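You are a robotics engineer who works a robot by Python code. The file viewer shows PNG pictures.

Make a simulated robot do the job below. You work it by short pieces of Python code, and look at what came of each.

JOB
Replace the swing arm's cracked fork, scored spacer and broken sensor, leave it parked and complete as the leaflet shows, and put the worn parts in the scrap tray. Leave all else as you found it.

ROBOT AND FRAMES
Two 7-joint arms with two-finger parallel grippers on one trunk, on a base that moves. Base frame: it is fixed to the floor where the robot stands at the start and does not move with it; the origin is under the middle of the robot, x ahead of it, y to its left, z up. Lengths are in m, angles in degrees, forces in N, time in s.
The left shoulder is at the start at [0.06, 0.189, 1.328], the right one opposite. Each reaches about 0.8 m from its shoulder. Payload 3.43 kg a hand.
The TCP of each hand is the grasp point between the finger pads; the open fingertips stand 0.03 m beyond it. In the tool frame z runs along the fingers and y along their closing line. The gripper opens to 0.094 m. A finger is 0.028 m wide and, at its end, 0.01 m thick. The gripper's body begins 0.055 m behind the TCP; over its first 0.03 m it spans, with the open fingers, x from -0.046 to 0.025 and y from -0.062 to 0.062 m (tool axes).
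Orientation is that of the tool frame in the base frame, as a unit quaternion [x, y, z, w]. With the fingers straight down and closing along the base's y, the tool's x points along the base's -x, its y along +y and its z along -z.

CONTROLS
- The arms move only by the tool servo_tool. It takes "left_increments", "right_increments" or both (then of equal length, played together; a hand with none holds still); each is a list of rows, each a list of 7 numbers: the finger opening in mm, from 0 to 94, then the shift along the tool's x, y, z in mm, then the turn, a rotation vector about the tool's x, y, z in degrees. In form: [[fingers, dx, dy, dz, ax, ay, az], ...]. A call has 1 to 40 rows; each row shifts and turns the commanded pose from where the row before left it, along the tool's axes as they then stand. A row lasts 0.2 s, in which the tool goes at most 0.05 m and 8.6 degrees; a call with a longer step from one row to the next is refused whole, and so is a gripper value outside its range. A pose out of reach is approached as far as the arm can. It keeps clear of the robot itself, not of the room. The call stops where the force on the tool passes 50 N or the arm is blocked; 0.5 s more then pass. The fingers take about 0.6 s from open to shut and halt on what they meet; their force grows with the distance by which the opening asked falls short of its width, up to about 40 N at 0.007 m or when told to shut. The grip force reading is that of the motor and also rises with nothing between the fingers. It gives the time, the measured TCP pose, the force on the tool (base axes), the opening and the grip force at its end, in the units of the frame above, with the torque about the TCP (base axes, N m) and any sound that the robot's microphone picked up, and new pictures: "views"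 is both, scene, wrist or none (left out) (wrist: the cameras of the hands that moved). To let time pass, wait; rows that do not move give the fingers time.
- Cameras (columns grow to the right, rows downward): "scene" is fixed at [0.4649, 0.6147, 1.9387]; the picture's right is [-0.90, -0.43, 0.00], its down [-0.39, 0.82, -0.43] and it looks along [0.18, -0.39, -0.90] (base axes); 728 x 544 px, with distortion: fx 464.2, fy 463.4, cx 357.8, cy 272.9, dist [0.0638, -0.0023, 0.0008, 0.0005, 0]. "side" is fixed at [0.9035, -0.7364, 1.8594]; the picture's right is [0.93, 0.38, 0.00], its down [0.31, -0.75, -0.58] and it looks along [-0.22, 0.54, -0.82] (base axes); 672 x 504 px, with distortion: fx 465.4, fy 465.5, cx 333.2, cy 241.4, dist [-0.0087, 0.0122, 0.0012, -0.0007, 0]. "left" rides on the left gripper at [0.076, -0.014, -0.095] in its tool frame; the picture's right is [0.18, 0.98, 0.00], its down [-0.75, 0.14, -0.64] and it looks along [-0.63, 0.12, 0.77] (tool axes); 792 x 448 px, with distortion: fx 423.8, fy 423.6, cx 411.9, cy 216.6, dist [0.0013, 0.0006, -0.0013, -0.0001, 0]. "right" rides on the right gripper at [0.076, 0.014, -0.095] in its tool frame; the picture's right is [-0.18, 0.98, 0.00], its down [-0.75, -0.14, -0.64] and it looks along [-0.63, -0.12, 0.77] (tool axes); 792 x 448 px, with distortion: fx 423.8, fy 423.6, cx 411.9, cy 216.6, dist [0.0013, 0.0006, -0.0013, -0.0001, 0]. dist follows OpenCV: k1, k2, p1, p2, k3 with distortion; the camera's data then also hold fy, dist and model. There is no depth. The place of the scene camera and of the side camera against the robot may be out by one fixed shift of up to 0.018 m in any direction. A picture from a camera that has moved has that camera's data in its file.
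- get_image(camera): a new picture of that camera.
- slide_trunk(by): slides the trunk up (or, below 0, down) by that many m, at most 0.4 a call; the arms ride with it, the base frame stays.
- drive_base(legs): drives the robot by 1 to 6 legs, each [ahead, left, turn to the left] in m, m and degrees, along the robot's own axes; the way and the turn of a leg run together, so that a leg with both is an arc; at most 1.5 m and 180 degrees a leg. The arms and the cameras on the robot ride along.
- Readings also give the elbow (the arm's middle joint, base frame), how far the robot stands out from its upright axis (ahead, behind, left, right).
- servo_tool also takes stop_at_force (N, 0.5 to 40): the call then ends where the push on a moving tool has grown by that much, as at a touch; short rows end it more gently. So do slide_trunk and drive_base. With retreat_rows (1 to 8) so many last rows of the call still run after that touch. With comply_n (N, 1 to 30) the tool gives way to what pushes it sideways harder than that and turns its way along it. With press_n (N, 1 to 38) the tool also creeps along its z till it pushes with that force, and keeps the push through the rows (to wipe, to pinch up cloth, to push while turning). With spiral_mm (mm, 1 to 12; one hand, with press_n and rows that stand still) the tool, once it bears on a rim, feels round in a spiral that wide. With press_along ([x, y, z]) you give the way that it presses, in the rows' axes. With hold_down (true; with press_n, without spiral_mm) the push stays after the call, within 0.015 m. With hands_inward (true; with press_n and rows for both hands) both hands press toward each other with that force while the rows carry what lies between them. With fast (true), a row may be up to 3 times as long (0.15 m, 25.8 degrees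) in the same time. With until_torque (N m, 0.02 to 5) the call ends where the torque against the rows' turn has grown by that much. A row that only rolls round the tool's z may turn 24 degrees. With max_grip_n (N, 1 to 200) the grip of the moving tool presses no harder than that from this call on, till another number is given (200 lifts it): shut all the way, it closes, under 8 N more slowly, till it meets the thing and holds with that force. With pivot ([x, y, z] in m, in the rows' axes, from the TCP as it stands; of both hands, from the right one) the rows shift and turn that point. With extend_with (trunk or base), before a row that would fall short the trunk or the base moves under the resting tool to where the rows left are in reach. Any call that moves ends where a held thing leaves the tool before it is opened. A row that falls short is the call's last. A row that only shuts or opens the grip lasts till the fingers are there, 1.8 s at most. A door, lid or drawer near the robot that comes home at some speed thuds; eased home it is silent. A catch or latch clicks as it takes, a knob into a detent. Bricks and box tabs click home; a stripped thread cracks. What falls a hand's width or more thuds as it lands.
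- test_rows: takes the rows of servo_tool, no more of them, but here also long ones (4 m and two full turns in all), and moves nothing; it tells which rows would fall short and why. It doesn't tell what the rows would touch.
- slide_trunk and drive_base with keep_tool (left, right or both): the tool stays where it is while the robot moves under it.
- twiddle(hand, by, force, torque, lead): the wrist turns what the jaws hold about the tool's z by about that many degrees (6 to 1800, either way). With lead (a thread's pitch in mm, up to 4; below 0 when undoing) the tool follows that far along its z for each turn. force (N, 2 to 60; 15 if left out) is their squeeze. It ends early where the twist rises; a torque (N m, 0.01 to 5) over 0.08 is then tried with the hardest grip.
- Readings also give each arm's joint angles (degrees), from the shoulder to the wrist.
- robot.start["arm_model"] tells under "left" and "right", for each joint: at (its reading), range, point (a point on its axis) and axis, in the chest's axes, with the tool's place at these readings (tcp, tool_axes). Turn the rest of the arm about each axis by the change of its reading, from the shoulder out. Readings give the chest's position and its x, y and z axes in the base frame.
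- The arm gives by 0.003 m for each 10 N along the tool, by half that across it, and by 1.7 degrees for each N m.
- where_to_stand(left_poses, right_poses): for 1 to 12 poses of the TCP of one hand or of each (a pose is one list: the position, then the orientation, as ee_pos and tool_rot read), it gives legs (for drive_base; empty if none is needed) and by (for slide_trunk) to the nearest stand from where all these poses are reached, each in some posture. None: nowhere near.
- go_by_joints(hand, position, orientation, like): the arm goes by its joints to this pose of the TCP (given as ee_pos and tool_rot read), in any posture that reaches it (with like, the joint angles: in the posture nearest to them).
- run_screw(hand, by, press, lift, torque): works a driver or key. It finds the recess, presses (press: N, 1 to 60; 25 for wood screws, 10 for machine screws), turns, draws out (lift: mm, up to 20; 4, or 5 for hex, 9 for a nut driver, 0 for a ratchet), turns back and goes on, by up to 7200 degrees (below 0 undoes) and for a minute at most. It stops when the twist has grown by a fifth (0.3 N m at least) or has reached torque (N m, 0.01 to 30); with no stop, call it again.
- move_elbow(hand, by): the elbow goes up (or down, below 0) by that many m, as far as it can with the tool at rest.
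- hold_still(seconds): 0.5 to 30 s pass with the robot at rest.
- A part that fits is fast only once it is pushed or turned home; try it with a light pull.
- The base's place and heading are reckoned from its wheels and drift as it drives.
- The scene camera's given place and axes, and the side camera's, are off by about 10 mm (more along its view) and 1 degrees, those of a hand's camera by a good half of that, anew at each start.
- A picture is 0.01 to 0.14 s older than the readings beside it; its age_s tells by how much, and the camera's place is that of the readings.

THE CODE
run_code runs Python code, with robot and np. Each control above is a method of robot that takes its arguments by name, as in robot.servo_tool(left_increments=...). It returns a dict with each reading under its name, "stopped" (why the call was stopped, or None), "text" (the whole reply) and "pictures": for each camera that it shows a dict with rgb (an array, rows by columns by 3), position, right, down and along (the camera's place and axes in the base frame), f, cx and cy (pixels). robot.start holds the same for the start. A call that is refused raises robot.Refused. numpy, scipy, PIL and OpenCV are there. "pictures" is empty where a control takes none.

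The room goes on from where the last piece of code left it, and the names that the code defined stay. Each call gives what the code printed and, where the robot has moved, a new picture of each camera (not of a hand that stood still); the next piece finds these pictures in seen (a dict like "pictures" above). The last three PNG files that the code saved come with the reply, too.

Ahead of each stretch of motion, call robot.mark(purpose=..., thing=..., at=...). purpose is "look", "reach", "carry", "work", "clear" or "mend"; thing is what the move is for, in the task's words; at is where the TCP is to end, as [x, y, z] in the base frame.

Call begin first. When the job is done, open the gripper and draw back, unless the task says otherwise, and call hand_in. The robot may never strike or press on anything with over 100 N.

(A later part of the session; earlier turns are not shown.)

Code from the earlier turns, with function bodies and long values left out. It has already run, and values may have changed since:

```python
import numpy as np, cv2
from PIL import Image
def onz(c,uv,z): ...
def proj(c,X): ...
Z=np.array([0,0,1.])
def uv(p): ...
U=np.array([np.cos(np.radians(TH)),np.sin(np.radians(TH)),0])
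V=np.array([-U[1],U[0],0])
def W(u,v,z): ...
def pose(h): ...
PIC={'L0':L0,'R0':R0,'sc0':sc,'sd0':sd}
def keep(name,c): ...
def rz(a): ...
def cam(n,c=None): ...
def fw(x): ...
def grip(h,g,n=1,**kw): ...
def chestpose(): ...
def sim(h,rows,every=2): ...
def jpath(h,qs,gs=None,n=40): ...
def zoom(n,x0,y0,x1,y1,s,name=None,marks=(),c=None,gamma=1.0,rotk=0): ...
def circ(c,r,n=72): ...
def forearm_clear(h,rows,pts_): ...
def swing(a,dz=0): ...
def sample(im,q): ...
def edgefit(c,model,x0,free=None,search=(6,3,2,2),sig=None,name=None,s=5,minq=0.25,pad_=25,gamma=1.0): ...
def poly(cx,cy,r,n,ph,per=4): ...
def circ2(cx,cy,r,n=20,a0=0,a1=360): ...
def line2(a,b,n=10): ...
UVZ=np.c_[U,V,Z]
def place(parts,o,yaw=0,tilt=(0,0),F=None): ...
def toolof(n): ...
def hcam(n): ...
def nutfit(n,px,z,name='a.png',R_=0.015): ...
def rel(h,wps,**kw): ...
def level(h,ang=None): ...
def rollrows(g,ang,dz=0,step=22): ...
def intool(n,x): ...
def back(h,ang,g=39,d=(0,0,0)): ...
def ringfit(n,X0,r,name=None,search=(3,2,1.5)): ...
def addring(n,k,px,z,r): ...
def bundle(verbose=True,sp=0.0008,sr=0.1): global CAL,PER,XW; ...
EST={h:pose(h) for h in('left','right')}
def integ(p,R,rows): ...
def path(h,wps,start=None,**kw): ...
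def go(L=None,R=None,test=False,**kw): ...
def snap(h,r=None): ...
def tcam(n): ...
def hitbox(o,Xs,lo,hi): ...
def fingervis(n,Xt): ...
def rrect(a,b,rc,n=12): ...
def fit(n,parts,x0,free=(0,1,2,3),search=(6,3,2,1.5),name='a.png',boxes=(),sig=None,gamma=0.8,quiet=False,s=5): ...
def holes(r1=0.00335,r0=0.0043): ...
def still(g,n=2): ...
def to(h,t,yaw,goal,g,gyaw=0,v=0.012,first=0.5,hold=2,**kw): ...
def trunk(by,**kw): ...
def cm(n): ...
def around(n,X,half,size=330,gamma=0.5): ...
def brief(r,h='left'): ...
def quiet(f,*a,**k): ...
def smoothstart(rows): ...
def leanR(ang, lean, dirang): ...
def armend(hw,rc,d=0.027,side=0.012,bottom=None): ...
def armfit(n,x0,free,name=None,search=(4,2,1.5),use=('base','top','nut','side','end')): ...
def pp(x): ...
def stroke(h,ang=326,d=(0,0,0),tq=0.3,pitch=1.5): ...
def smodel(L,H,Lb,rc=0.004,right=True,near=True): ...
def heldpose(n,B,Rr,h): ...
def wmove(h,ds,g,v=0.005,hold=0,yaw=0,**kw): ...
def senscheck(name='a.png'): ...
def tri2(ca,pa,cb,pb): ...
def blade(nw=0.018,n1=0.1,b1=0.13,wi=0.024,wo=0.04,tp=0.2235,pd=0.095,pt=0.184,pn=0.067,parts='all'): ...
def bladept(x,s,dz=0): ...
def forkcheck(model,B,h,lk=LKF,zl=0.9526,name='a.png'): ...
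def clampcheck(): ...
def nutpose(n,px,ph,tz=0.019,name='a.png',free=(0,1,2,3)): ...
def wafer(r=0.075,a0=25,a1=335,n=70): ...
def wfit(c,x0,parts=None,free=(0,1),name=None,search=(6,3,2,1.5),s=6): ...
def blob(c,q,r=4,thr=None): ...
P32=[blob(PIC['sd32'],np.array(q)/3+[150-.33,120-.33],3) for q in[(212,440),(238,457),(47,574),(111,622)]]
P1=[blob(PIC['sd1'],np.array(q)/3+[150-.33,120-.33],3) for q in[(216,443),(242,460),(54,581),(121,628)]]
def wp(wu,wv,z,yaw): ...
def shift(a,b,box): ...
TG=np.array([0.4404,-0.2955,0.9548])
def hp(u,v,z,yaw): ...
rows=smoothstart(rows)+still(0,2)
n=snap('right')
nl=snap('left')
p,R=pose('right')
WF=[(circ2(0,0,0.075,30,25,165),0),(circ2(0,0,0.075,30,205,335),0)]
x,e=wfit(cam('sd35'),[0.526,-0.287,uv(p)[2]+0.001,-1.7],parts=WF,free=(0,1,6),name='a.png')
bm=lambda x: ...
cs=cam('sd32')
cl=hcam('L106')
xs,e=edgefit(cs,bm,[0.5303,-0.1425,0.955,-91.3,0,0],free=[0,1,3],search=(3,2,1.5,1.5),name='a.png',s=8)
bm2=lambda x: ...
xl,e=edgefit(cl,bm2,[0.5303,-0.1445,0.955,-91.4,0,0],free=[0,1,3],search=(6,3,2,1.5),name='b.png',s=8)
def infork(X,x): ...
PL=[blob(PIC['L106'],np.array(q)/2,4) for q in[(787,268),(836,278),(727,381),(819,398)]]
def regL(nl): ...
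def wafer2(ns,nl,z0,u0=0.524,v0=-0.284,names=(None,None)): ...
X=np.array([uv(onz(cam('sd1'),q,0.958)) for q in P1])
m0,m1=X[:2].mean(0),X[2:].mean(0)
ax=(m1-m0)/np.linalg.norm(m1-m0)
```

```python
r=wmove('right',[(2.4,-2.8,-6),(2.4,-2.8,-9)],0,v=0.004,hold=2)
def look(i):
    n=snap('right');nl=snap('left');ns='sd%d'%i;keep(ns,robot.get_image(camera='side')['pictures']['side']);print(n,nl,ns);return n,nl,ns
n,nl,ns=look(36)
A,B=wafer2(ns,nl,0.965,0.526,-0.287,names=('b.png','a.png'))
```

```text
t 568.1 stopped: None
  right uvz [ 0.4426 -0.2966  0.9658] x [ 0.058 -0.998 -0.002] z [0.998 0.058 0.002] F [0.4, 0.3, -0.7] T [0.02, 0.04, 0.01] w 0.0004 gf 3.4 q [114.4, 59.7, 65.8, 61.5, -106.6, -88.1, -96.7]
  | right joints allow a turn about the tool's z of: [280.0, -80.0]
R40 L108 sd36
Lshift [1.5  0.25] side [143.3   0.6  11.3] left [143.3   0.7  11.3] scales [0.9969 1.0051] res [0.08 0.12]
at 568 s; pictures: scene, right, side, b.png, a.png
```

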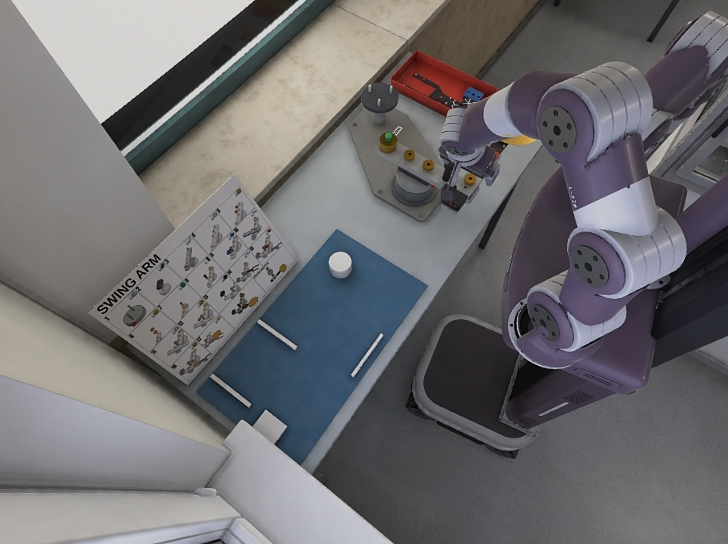

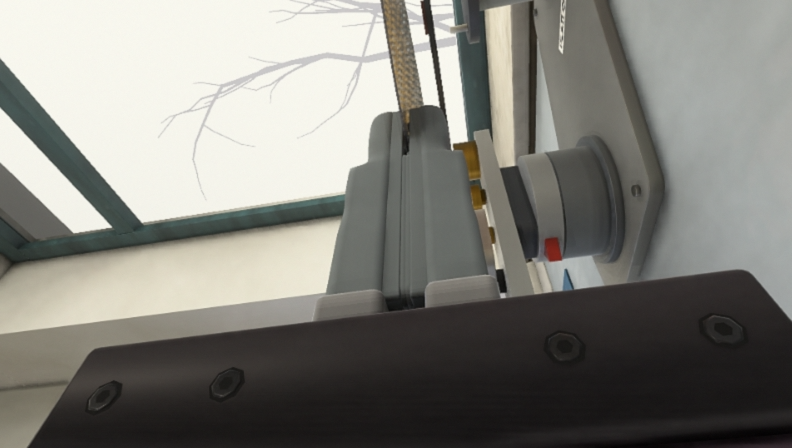

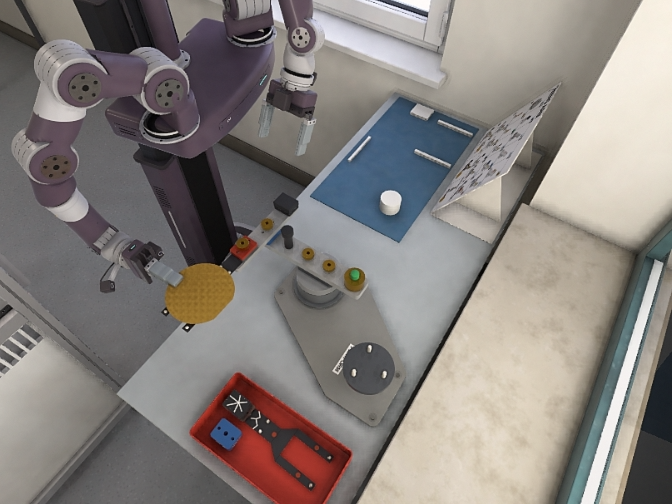

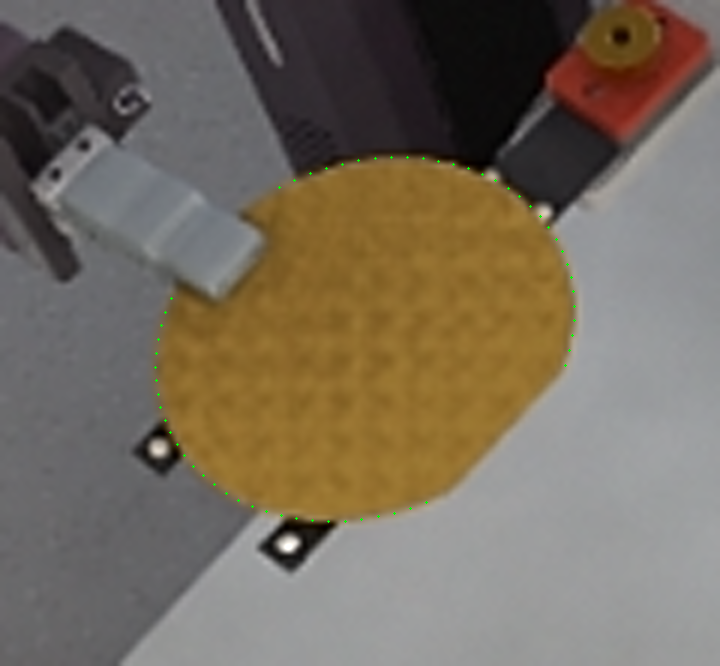

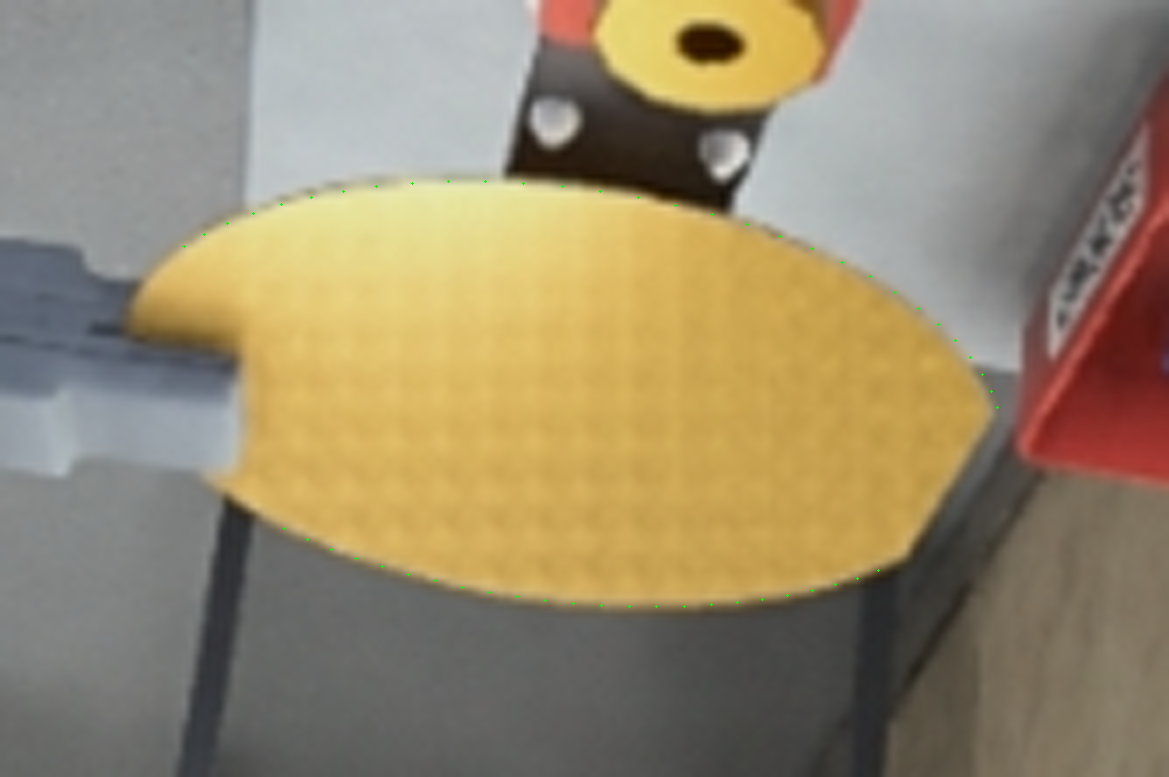

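```python
r=wmove('right',[(-0.2,-0.7,-3),(-0.2,-0.7,-7.3)],0,v=0.002,hold=2,stop_at_force=2.5)
n,nl,ns=look(37)
A,B=wafer2(ns,nl,0.959,0.526,-0.287,names=('b.png','a.png'))
Image.fromarray(np.hstack([zoom('R4',350,0,470,130,6),zoom(n,350,0,470,130,6)])).save('c.png')
```

```text
t 569.9 stopped: None
  right uvz [ 0.4437 -0.2974  0.9579] x [ 0.058 -0.998 -0.002] z [0.998 0.058 0.002] F [-0.2, 0.9, -0.7] T [-0.04, 0.03, 0.0] w 0.0004 gf 3.5 q [114.5, 61.7, 65.1, 59.9, -106.7, -88.2, -96.5]
  | right joints allow a turn about the tool's z of: [280.0, -80.0]
R41 L109 sd37
Lshift [1.5  0.25] side [144.7   0.3   3.9] left [144.7   0.    3.9] scales [0.9965 1.003 ] res [0.09 0.12]
at 570 s; pictures: scene, right, side, b.png, a.png, c.png
```

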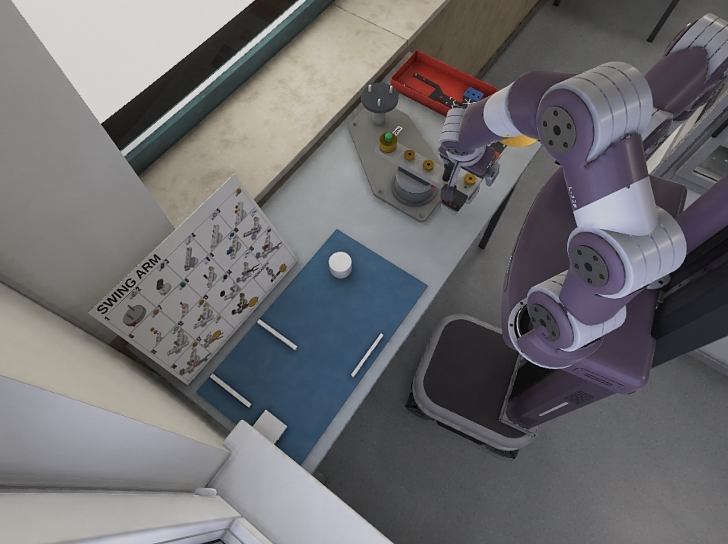

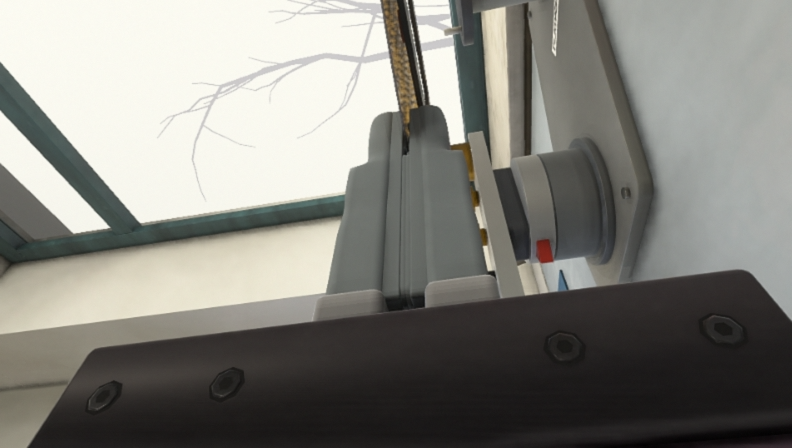

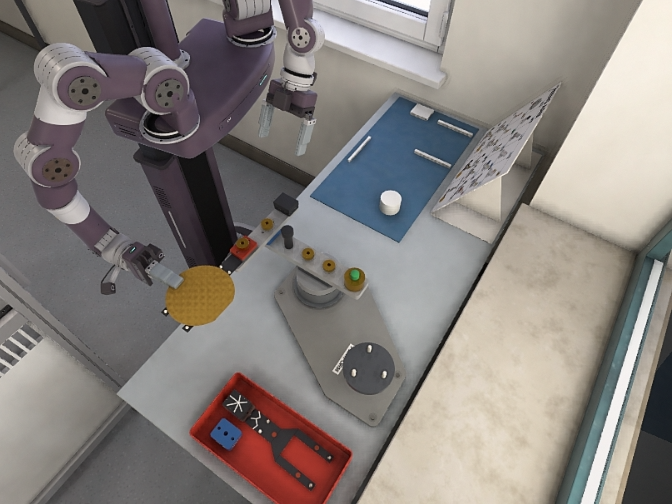

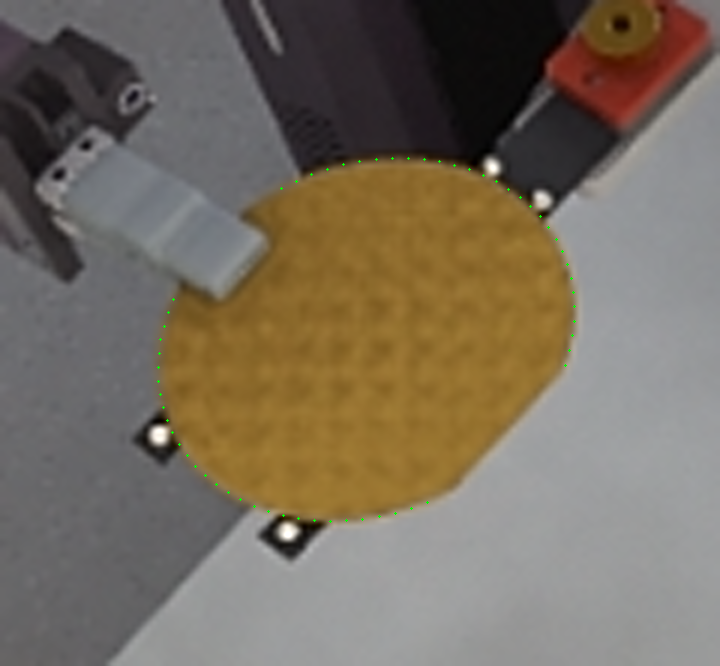

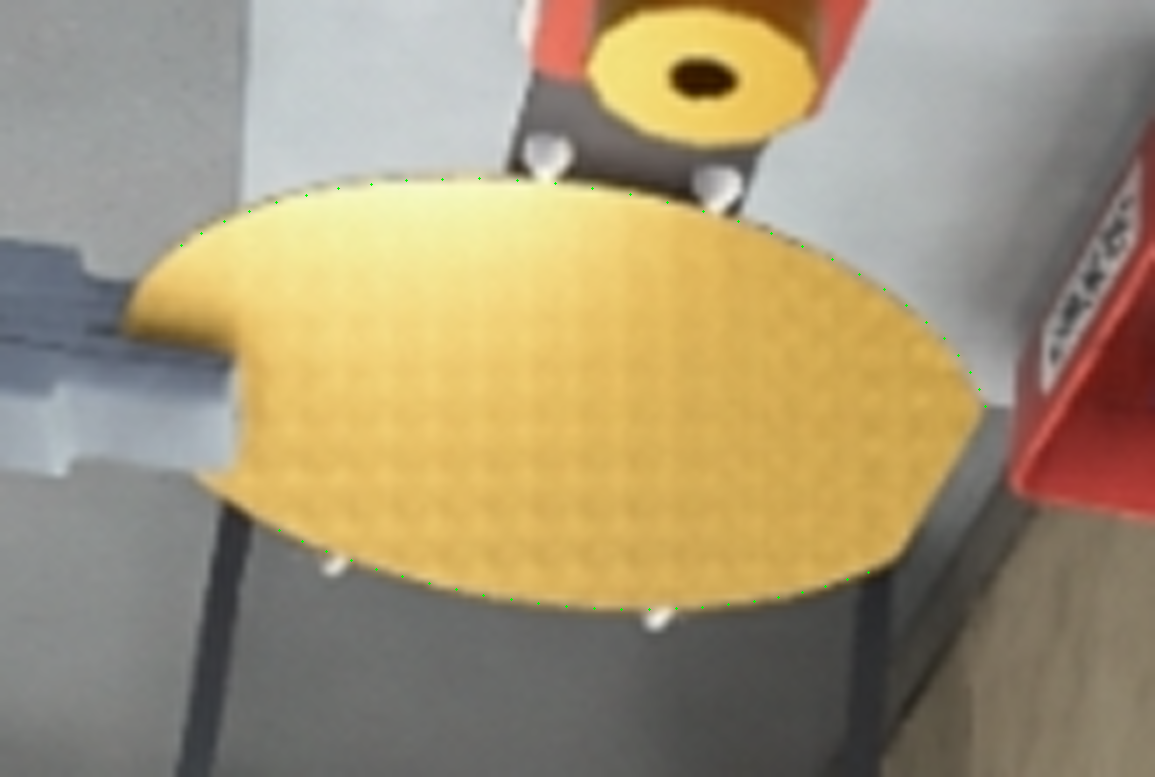

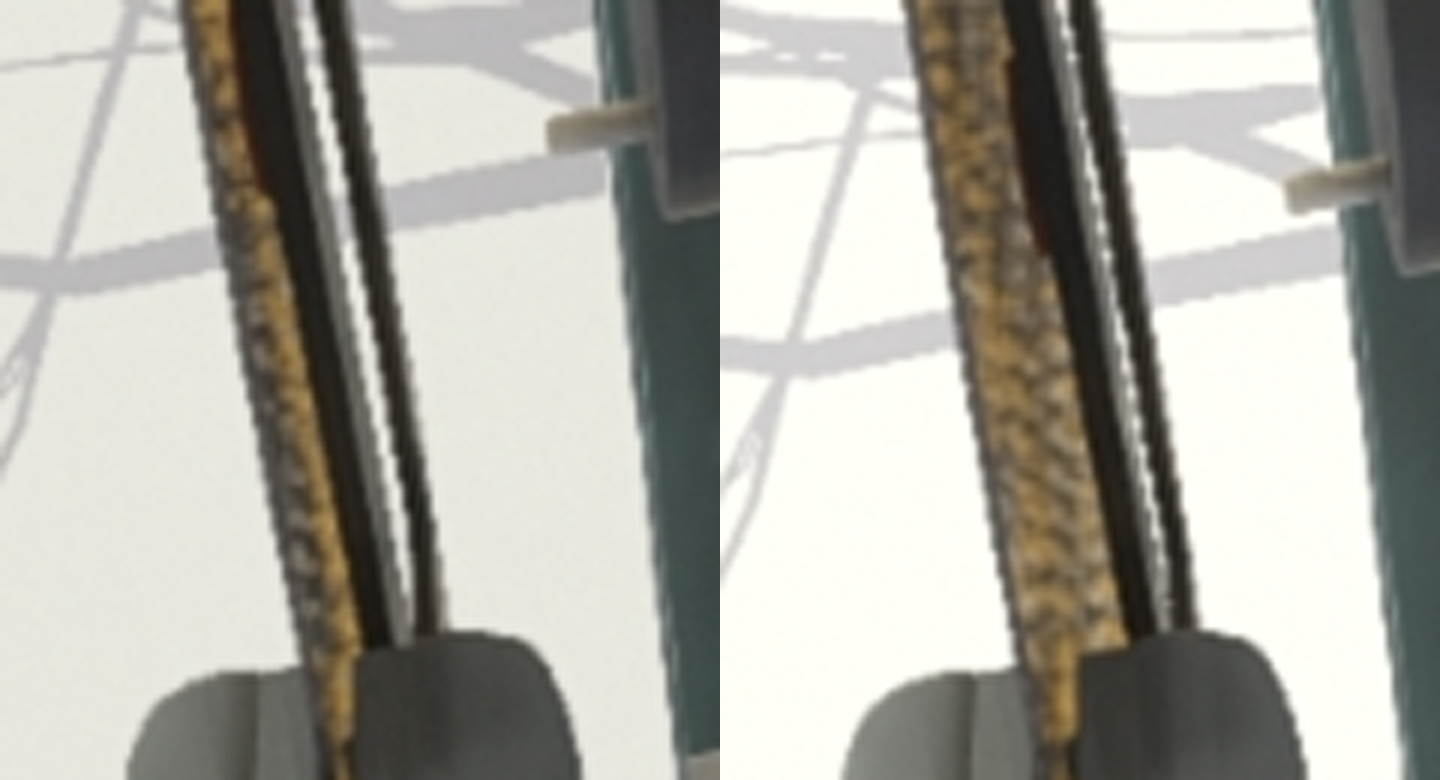

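```python
r=wmove('right',[(0,0.2,-1.7)],0,v=0.001,hold=3,stop_at_force=2.5)
n,nl,ns=look(38)
A,B=wafer2(ns,nl,0.957,0.526,-0.287,names=('b.png','a.png'))
Image.fromarray(np.hstack([zoom('R4',350,0,470,130,6),zoom(n,350,0,470,130,6)])).save('c.png')
```

```text
t 571.5 stopped: None
  right uvz [ 0.4436 -0.2973  0.9553] x [ 0.06  -0.998 -0.002] z [0.998 0.06  0.004] F [0.6, -0.3, -0.2] T [0.0, 0.03, 0.02] w 0.0004 gf 4.0 q [114.4, 62.2, 65.0, 59.6, -106.6, -88.2, -96.6]
  | right joints allow a turn about the tool's z of: [280.0, -80.0]
R42 L110 sd38
Lshift [1.5  0.25] side [143.9   0.7   2.5] left [143.9   0.2   2.5] scales [0.9963 1.0022] res [0.1  0.17]
at 572 s; pictures: scene, side, b.png, a.png, c.png
```

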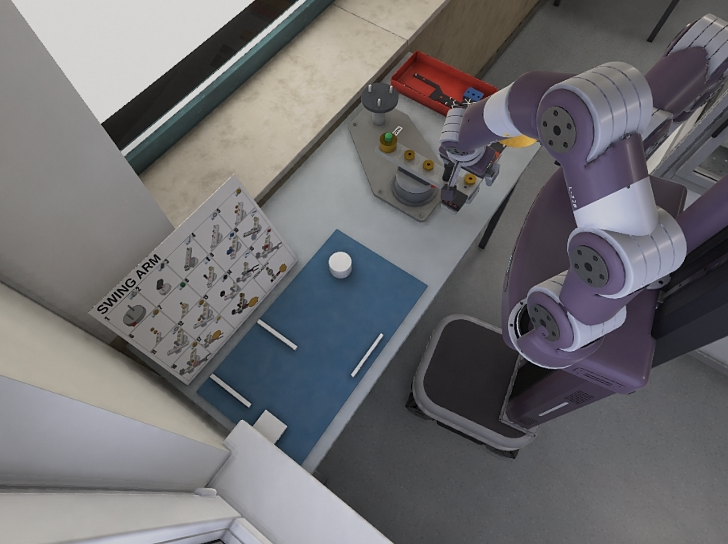

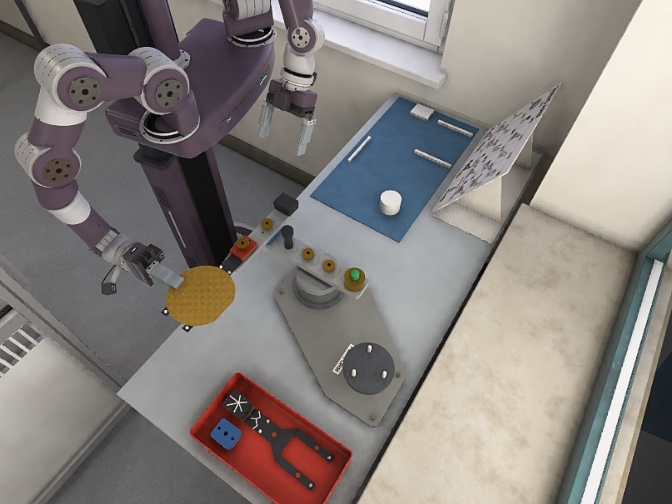

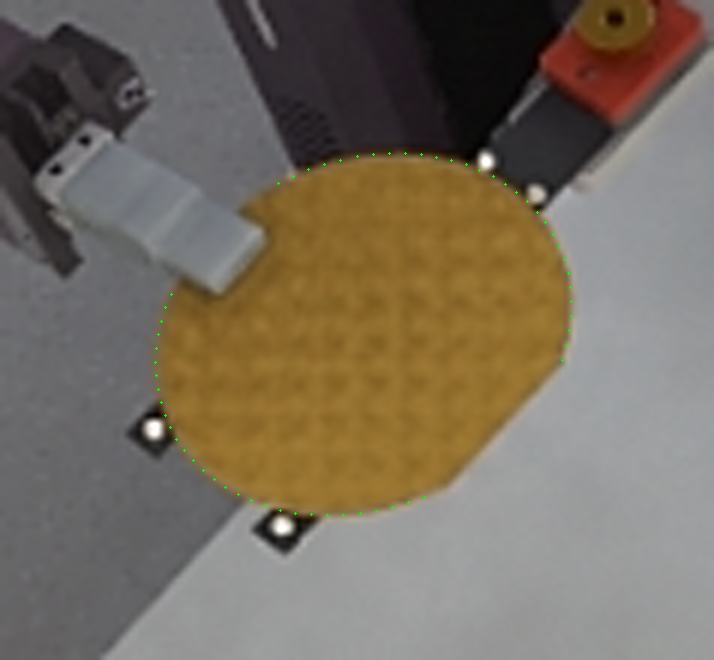

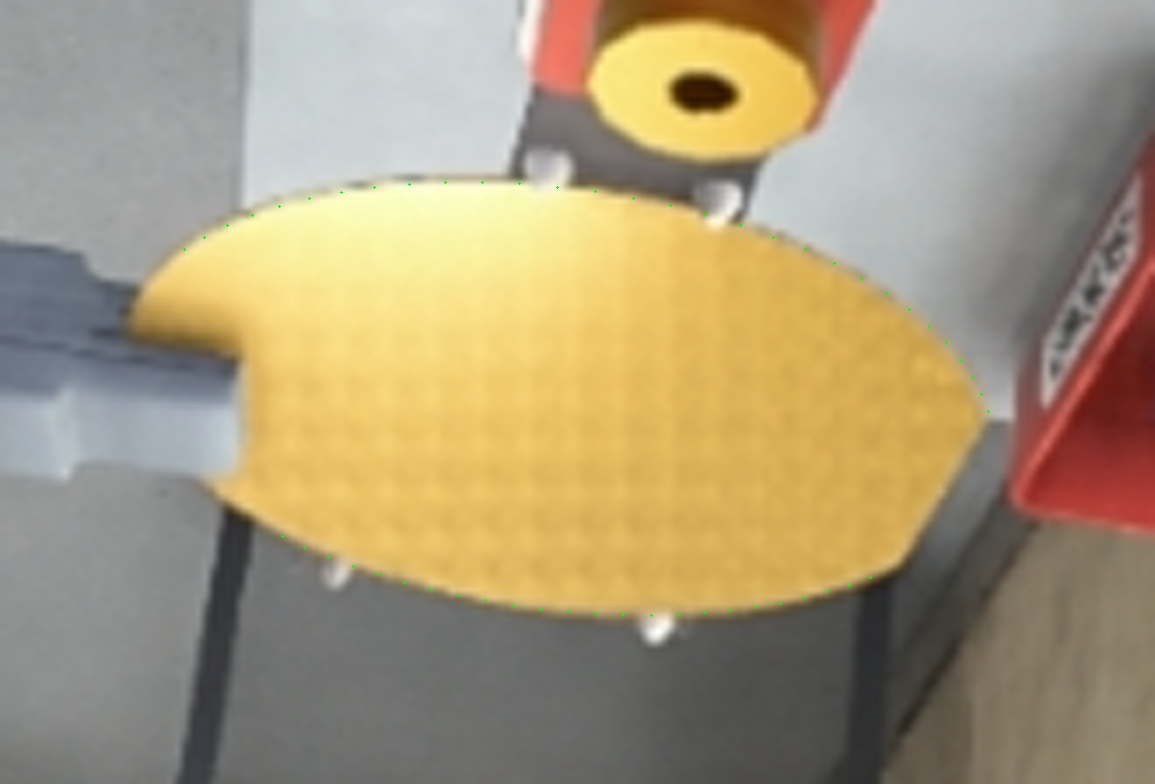

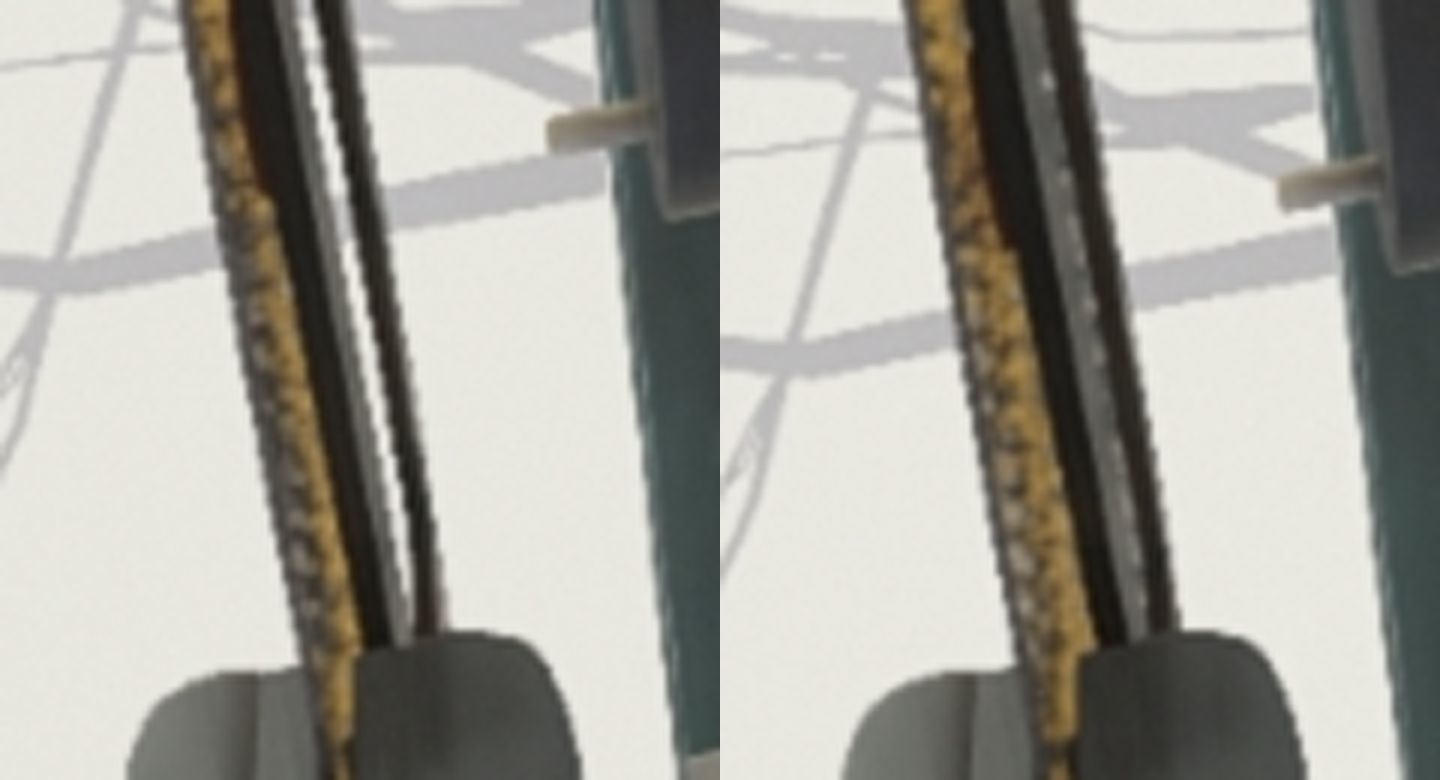

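```python
robot.mark(purpose='clear',thing='wafer',at=[float(x) for x in W(0.365,-0.302,0.955)])
r=go(R=[[0,0,0.5,0,0,0,0],[4,0,0,0,0,0,0],[8,0,0,0,0,0,0],[14,0,0,0,0,0,0],[14,0,0,0,0,0,0]])
n,nl,ns=look(39)
A,B=wafer2(ns,nl,0.957,0.526,-0.287,names=('b.png','a.png'))
_=zoom(n,330,0,490,200,5,'c.png')
```

```text
t 572.6 stopped: None
  right uvz [ 0.4419 -0.2968  0.9557] x [ 0.059 -0.998  0.003] z [ 0.998  0.059 -0.005] F [0.2, -0.4, 0.2] T [-0.03, 0.0, -0.02] w 0.0137 gf 0.0 q [114.5, 62.1, 65.1, 59.7, -106.6, -87.9, -96.7]
  | right joints allow a turn about the tool's z of: [280.0, -80.0]
R43 L111 sd39
Lshift [1.5 0.5] side [143.8   0.    1.8] left [143.8   0.1   1.8] scales [0.9988 0.993 ] res [0.12 0.1 ]
at 573 s; pictures: scene, right, side, b.png, a.png, c.png
```

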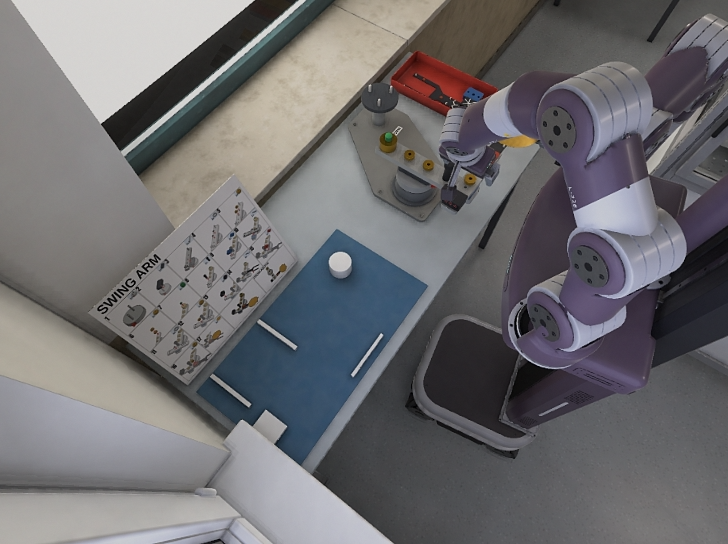

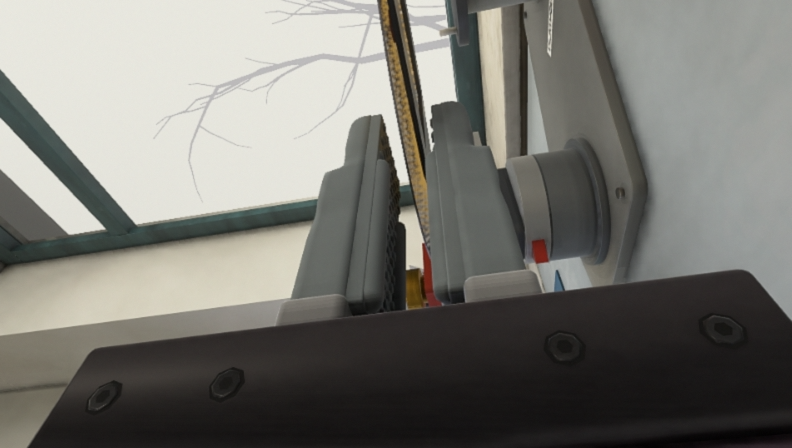

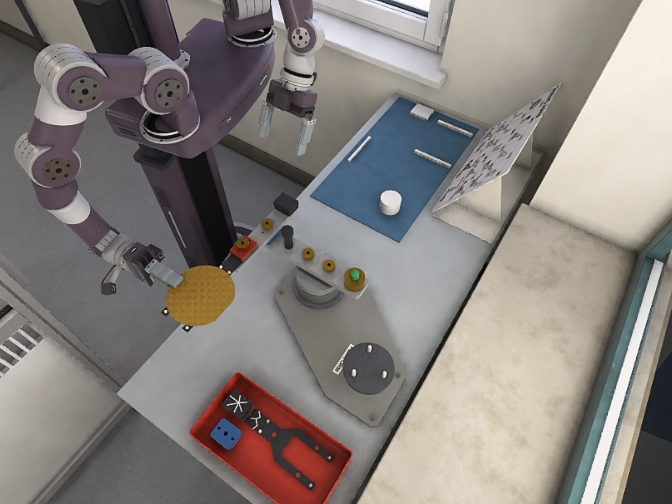

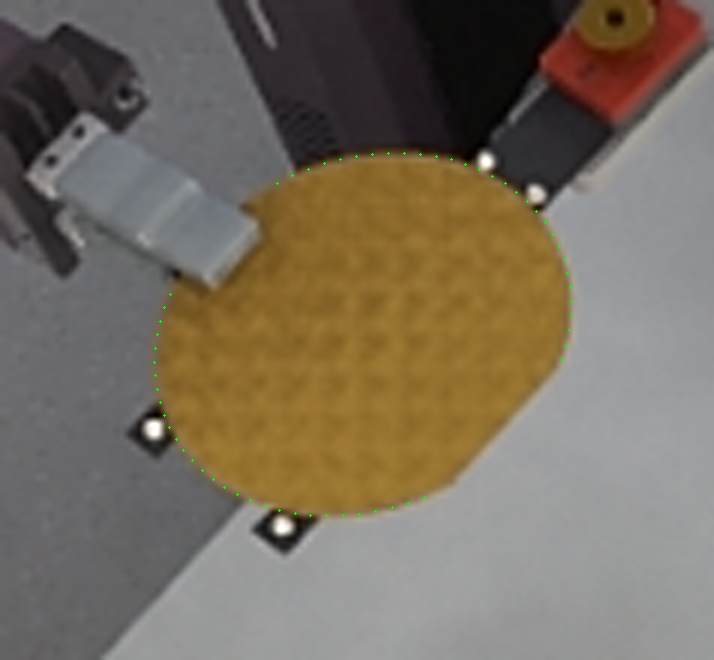

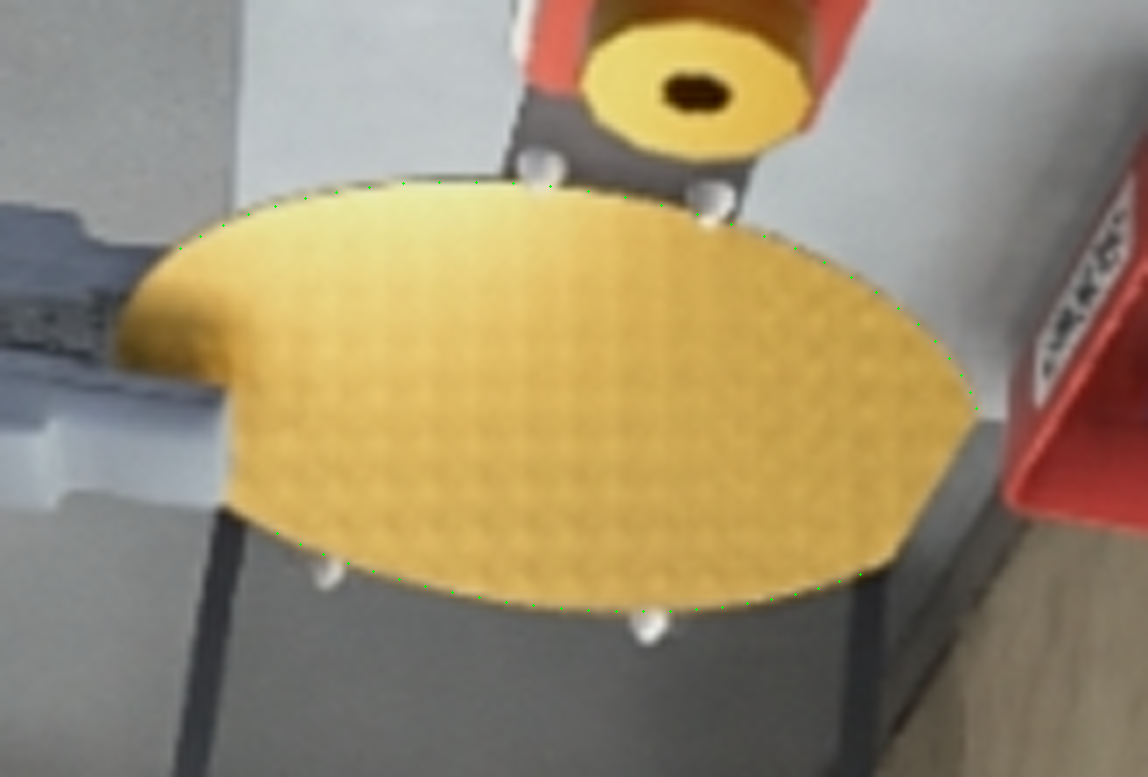

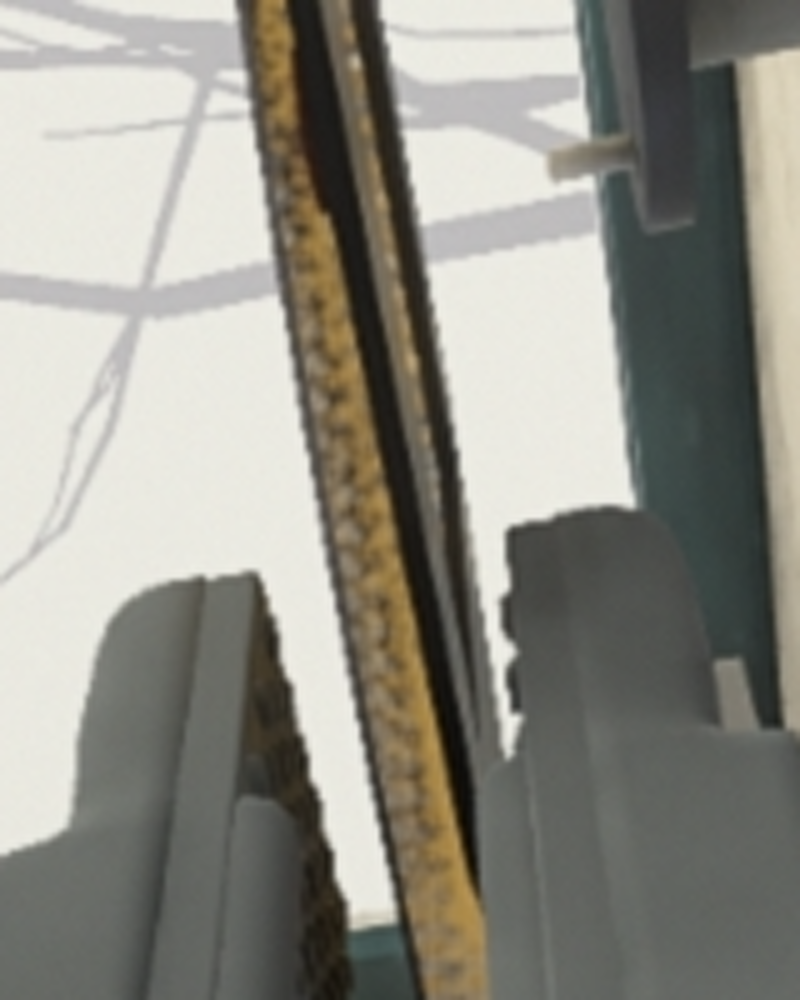

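```python
rows=rel('right',[(0,0,-30,0,30),(0,0,-85,0,80)],v=0.016,smooth=0.005)+still(80,1)
t=go(R=rows,test=True);sim('right',rows,3)
if 'every row is in reach' in t['text']:
    p,R=EST['right'];robot.mark(purpose='clear',thing='wafer',at=[float(x) for x in p-R[:,2]*0.085])
    r=go(R=rows)
    n,nl,ns=look(40)
    A,B=wafer2(ns,nl,0.957,0.526,-0.287)
    zoom(ns,150,170,420,500,3,'a.png',c=PIC[ns]);zoom('sd0',150,170,420,500,3,'b.png',c=PIC['sd0'])
    Image.fromarray(np.hstack([np.array(Image.open('b.png')),np.array(Image.open('a.png'))])).save('a.png')
```

```text
8 rows: right hand would fall short: row 6, 7 (row 6: joint 1 at its end (1 is at the shoulder); short by 0.005 m and 0.0 degrees; no clear posture reaches the last pose from here; it does with the base 0.0 m ahead and 0.1 to the left; it does with the tool turned by [1.0, 11.0, 11.0] degrees about the base axes; with extend_with the robot looks for a place from which the rows are in reach)
0 tcp [ 0.433 -0.297  0.956] wrist [ 0.229 -0.309  0.957] elbow [ 0.229 -0.306  1.229] [ 116.   62.   65.   59. -108.  -88.  -96.] 0.0
3 tcp [ 0.388 -0.3    0.956] wrist [ 0.183 -0.312  0.957] elbow [ 0.19  -0.296  1.229] [ 126.   63.   62.   58. -118.  -88.  -93.] 0.0
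6 tcp [ 0.357 -0.302  0.956] wrist [ 0.167 -0.329  0.957] elbow [ 0.215 -0.231  1.207] [ 127.   58.   93.   13. -121.  -98.  -76.] 15.9
7 tcp [ 0.357 -0.302  0.956] wrist [ 0.167 -0.329  0.957] elbow [ 0.215 -0.231  1.207] [ 127.   58.   93.   13. -121.  -98.  -76.] 15.9
at 573 s; pictures: scene, side
```

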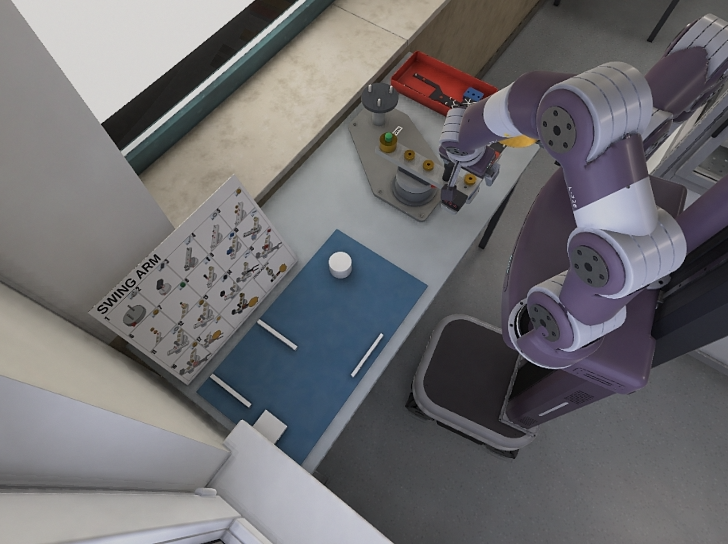

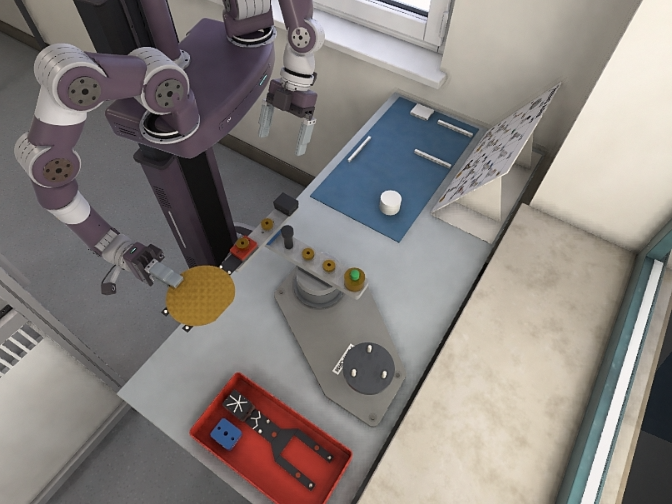

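```python
p,R=EST['right'];b=p-R[:,2]*0.046
end=b+Z*0.125+U*0.008-V*0.012
rows=path('right',[(p-R[:,2]*0.03,R,22),(b,R,30),(b+Z*0.04,R,50),(end,R,80)],v=0.018,smooth=0.008)+still(80,1)
t=go(R=rows,test=True);sim('right',rows,2)
if 'every row is in reach' in t['text']:
    robot.mark(purpose='clear',thing='wafer',at=[float(x) for x in end])
    r=go(R=rows)
    n,nl,ns=look(40)
    A,B=wafer2(ns,nl,0.957,0.526,-0.287)
    Image.fromarray(np.hstack([zoom('sd1',150,170,420,500,3,c=PIC['sd1']),zoom(ns,150,170,420,500,3,c=PIC[ns])])).save('a.png')
    Image.fromarray(PIC[nl]['rgb']).resize((1584,896),Image.BICUBIC).save('b.png')
```

```text
13 rows: every row is in reach
0 tcp [ 0.433 -0.297  0.956] wrist [ 0.228 -0.309  0.957] elbow [ 0.229 -0.306  1.229] [ 116.   62.   65.   59. -109.  -88.  -96.] 0.0
2 tcp [ 0.401 -0.299  0.957] wrist [ 0.196 -0.311  0.957] elbow [ 0.201 -0.299  1.23 ] [ 123.   63.   63.   58. -115.  -88.  -94.] 0.0
4 tcp [ 0.396 -0.299  0.984] wrist [ 0.191 -0.311  0.985] elbow [ 0.197 -0.298  1.257] [ 124.   56.   65.   64. -116.  -88.  -94.] 0.0
6 tcp [ 0.398 -0.302  1.017] wrist [ 0.194 -0.314  1.017] elbow [ 0.2   -0.298  1.29 ] [ 123.   48.   66.   70. -116.  -88.  -94.] 0.0
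8 tcp [ 0.401 -0.307  1.049] wrist [ 0.197 -0.319  1.05 ] elbow [ 0.205 -0.296  1.321] [ 122.   40.   66.   76. -115.  -89.  -92.] 0.0
10 tcp [ 0.404 -0.31   1.076] wrist [ 0.199 -0.322  1.077] elbow [ 0.21  -0.292  1.348] [ 122.   34.   66.   80. -114.  -89.  -91.] 0.0
12 tcp [ 0.405 -0.311  1.081] wrist [ 0.2   -0.323  1.082] elbow [ 0.211 -0.291  1.352] [ 121.   33.   66.   81. -114.  -90.  -90.] 0.0
t 575.8 stopped: None
  right uvz [ 0.4034 -0.3095  1.0807] x [ 0.053 -0.999 -0.003] z [0.999 0.053 0.003] F [-0.1, 0.5, 0.3] T [-0.02, 0.02, 0.01] w 0.08 gf 0.1 q [121.9, 32.9, 66.2, 81.2, -113.8, -90.0, -90.2]
  | right joints allow a turn about the tool's z of: [270.0, -90.0]
R44 L112 sd40
Lshift [1.75 0.25] side [143.9   0.2   2. ] left [143.9  -0.2   2. ] scales [0.9984 0.9953] res [0.16 0.1 ]
at 576 s; pictures: scene, right, side, a.png, b.png
```

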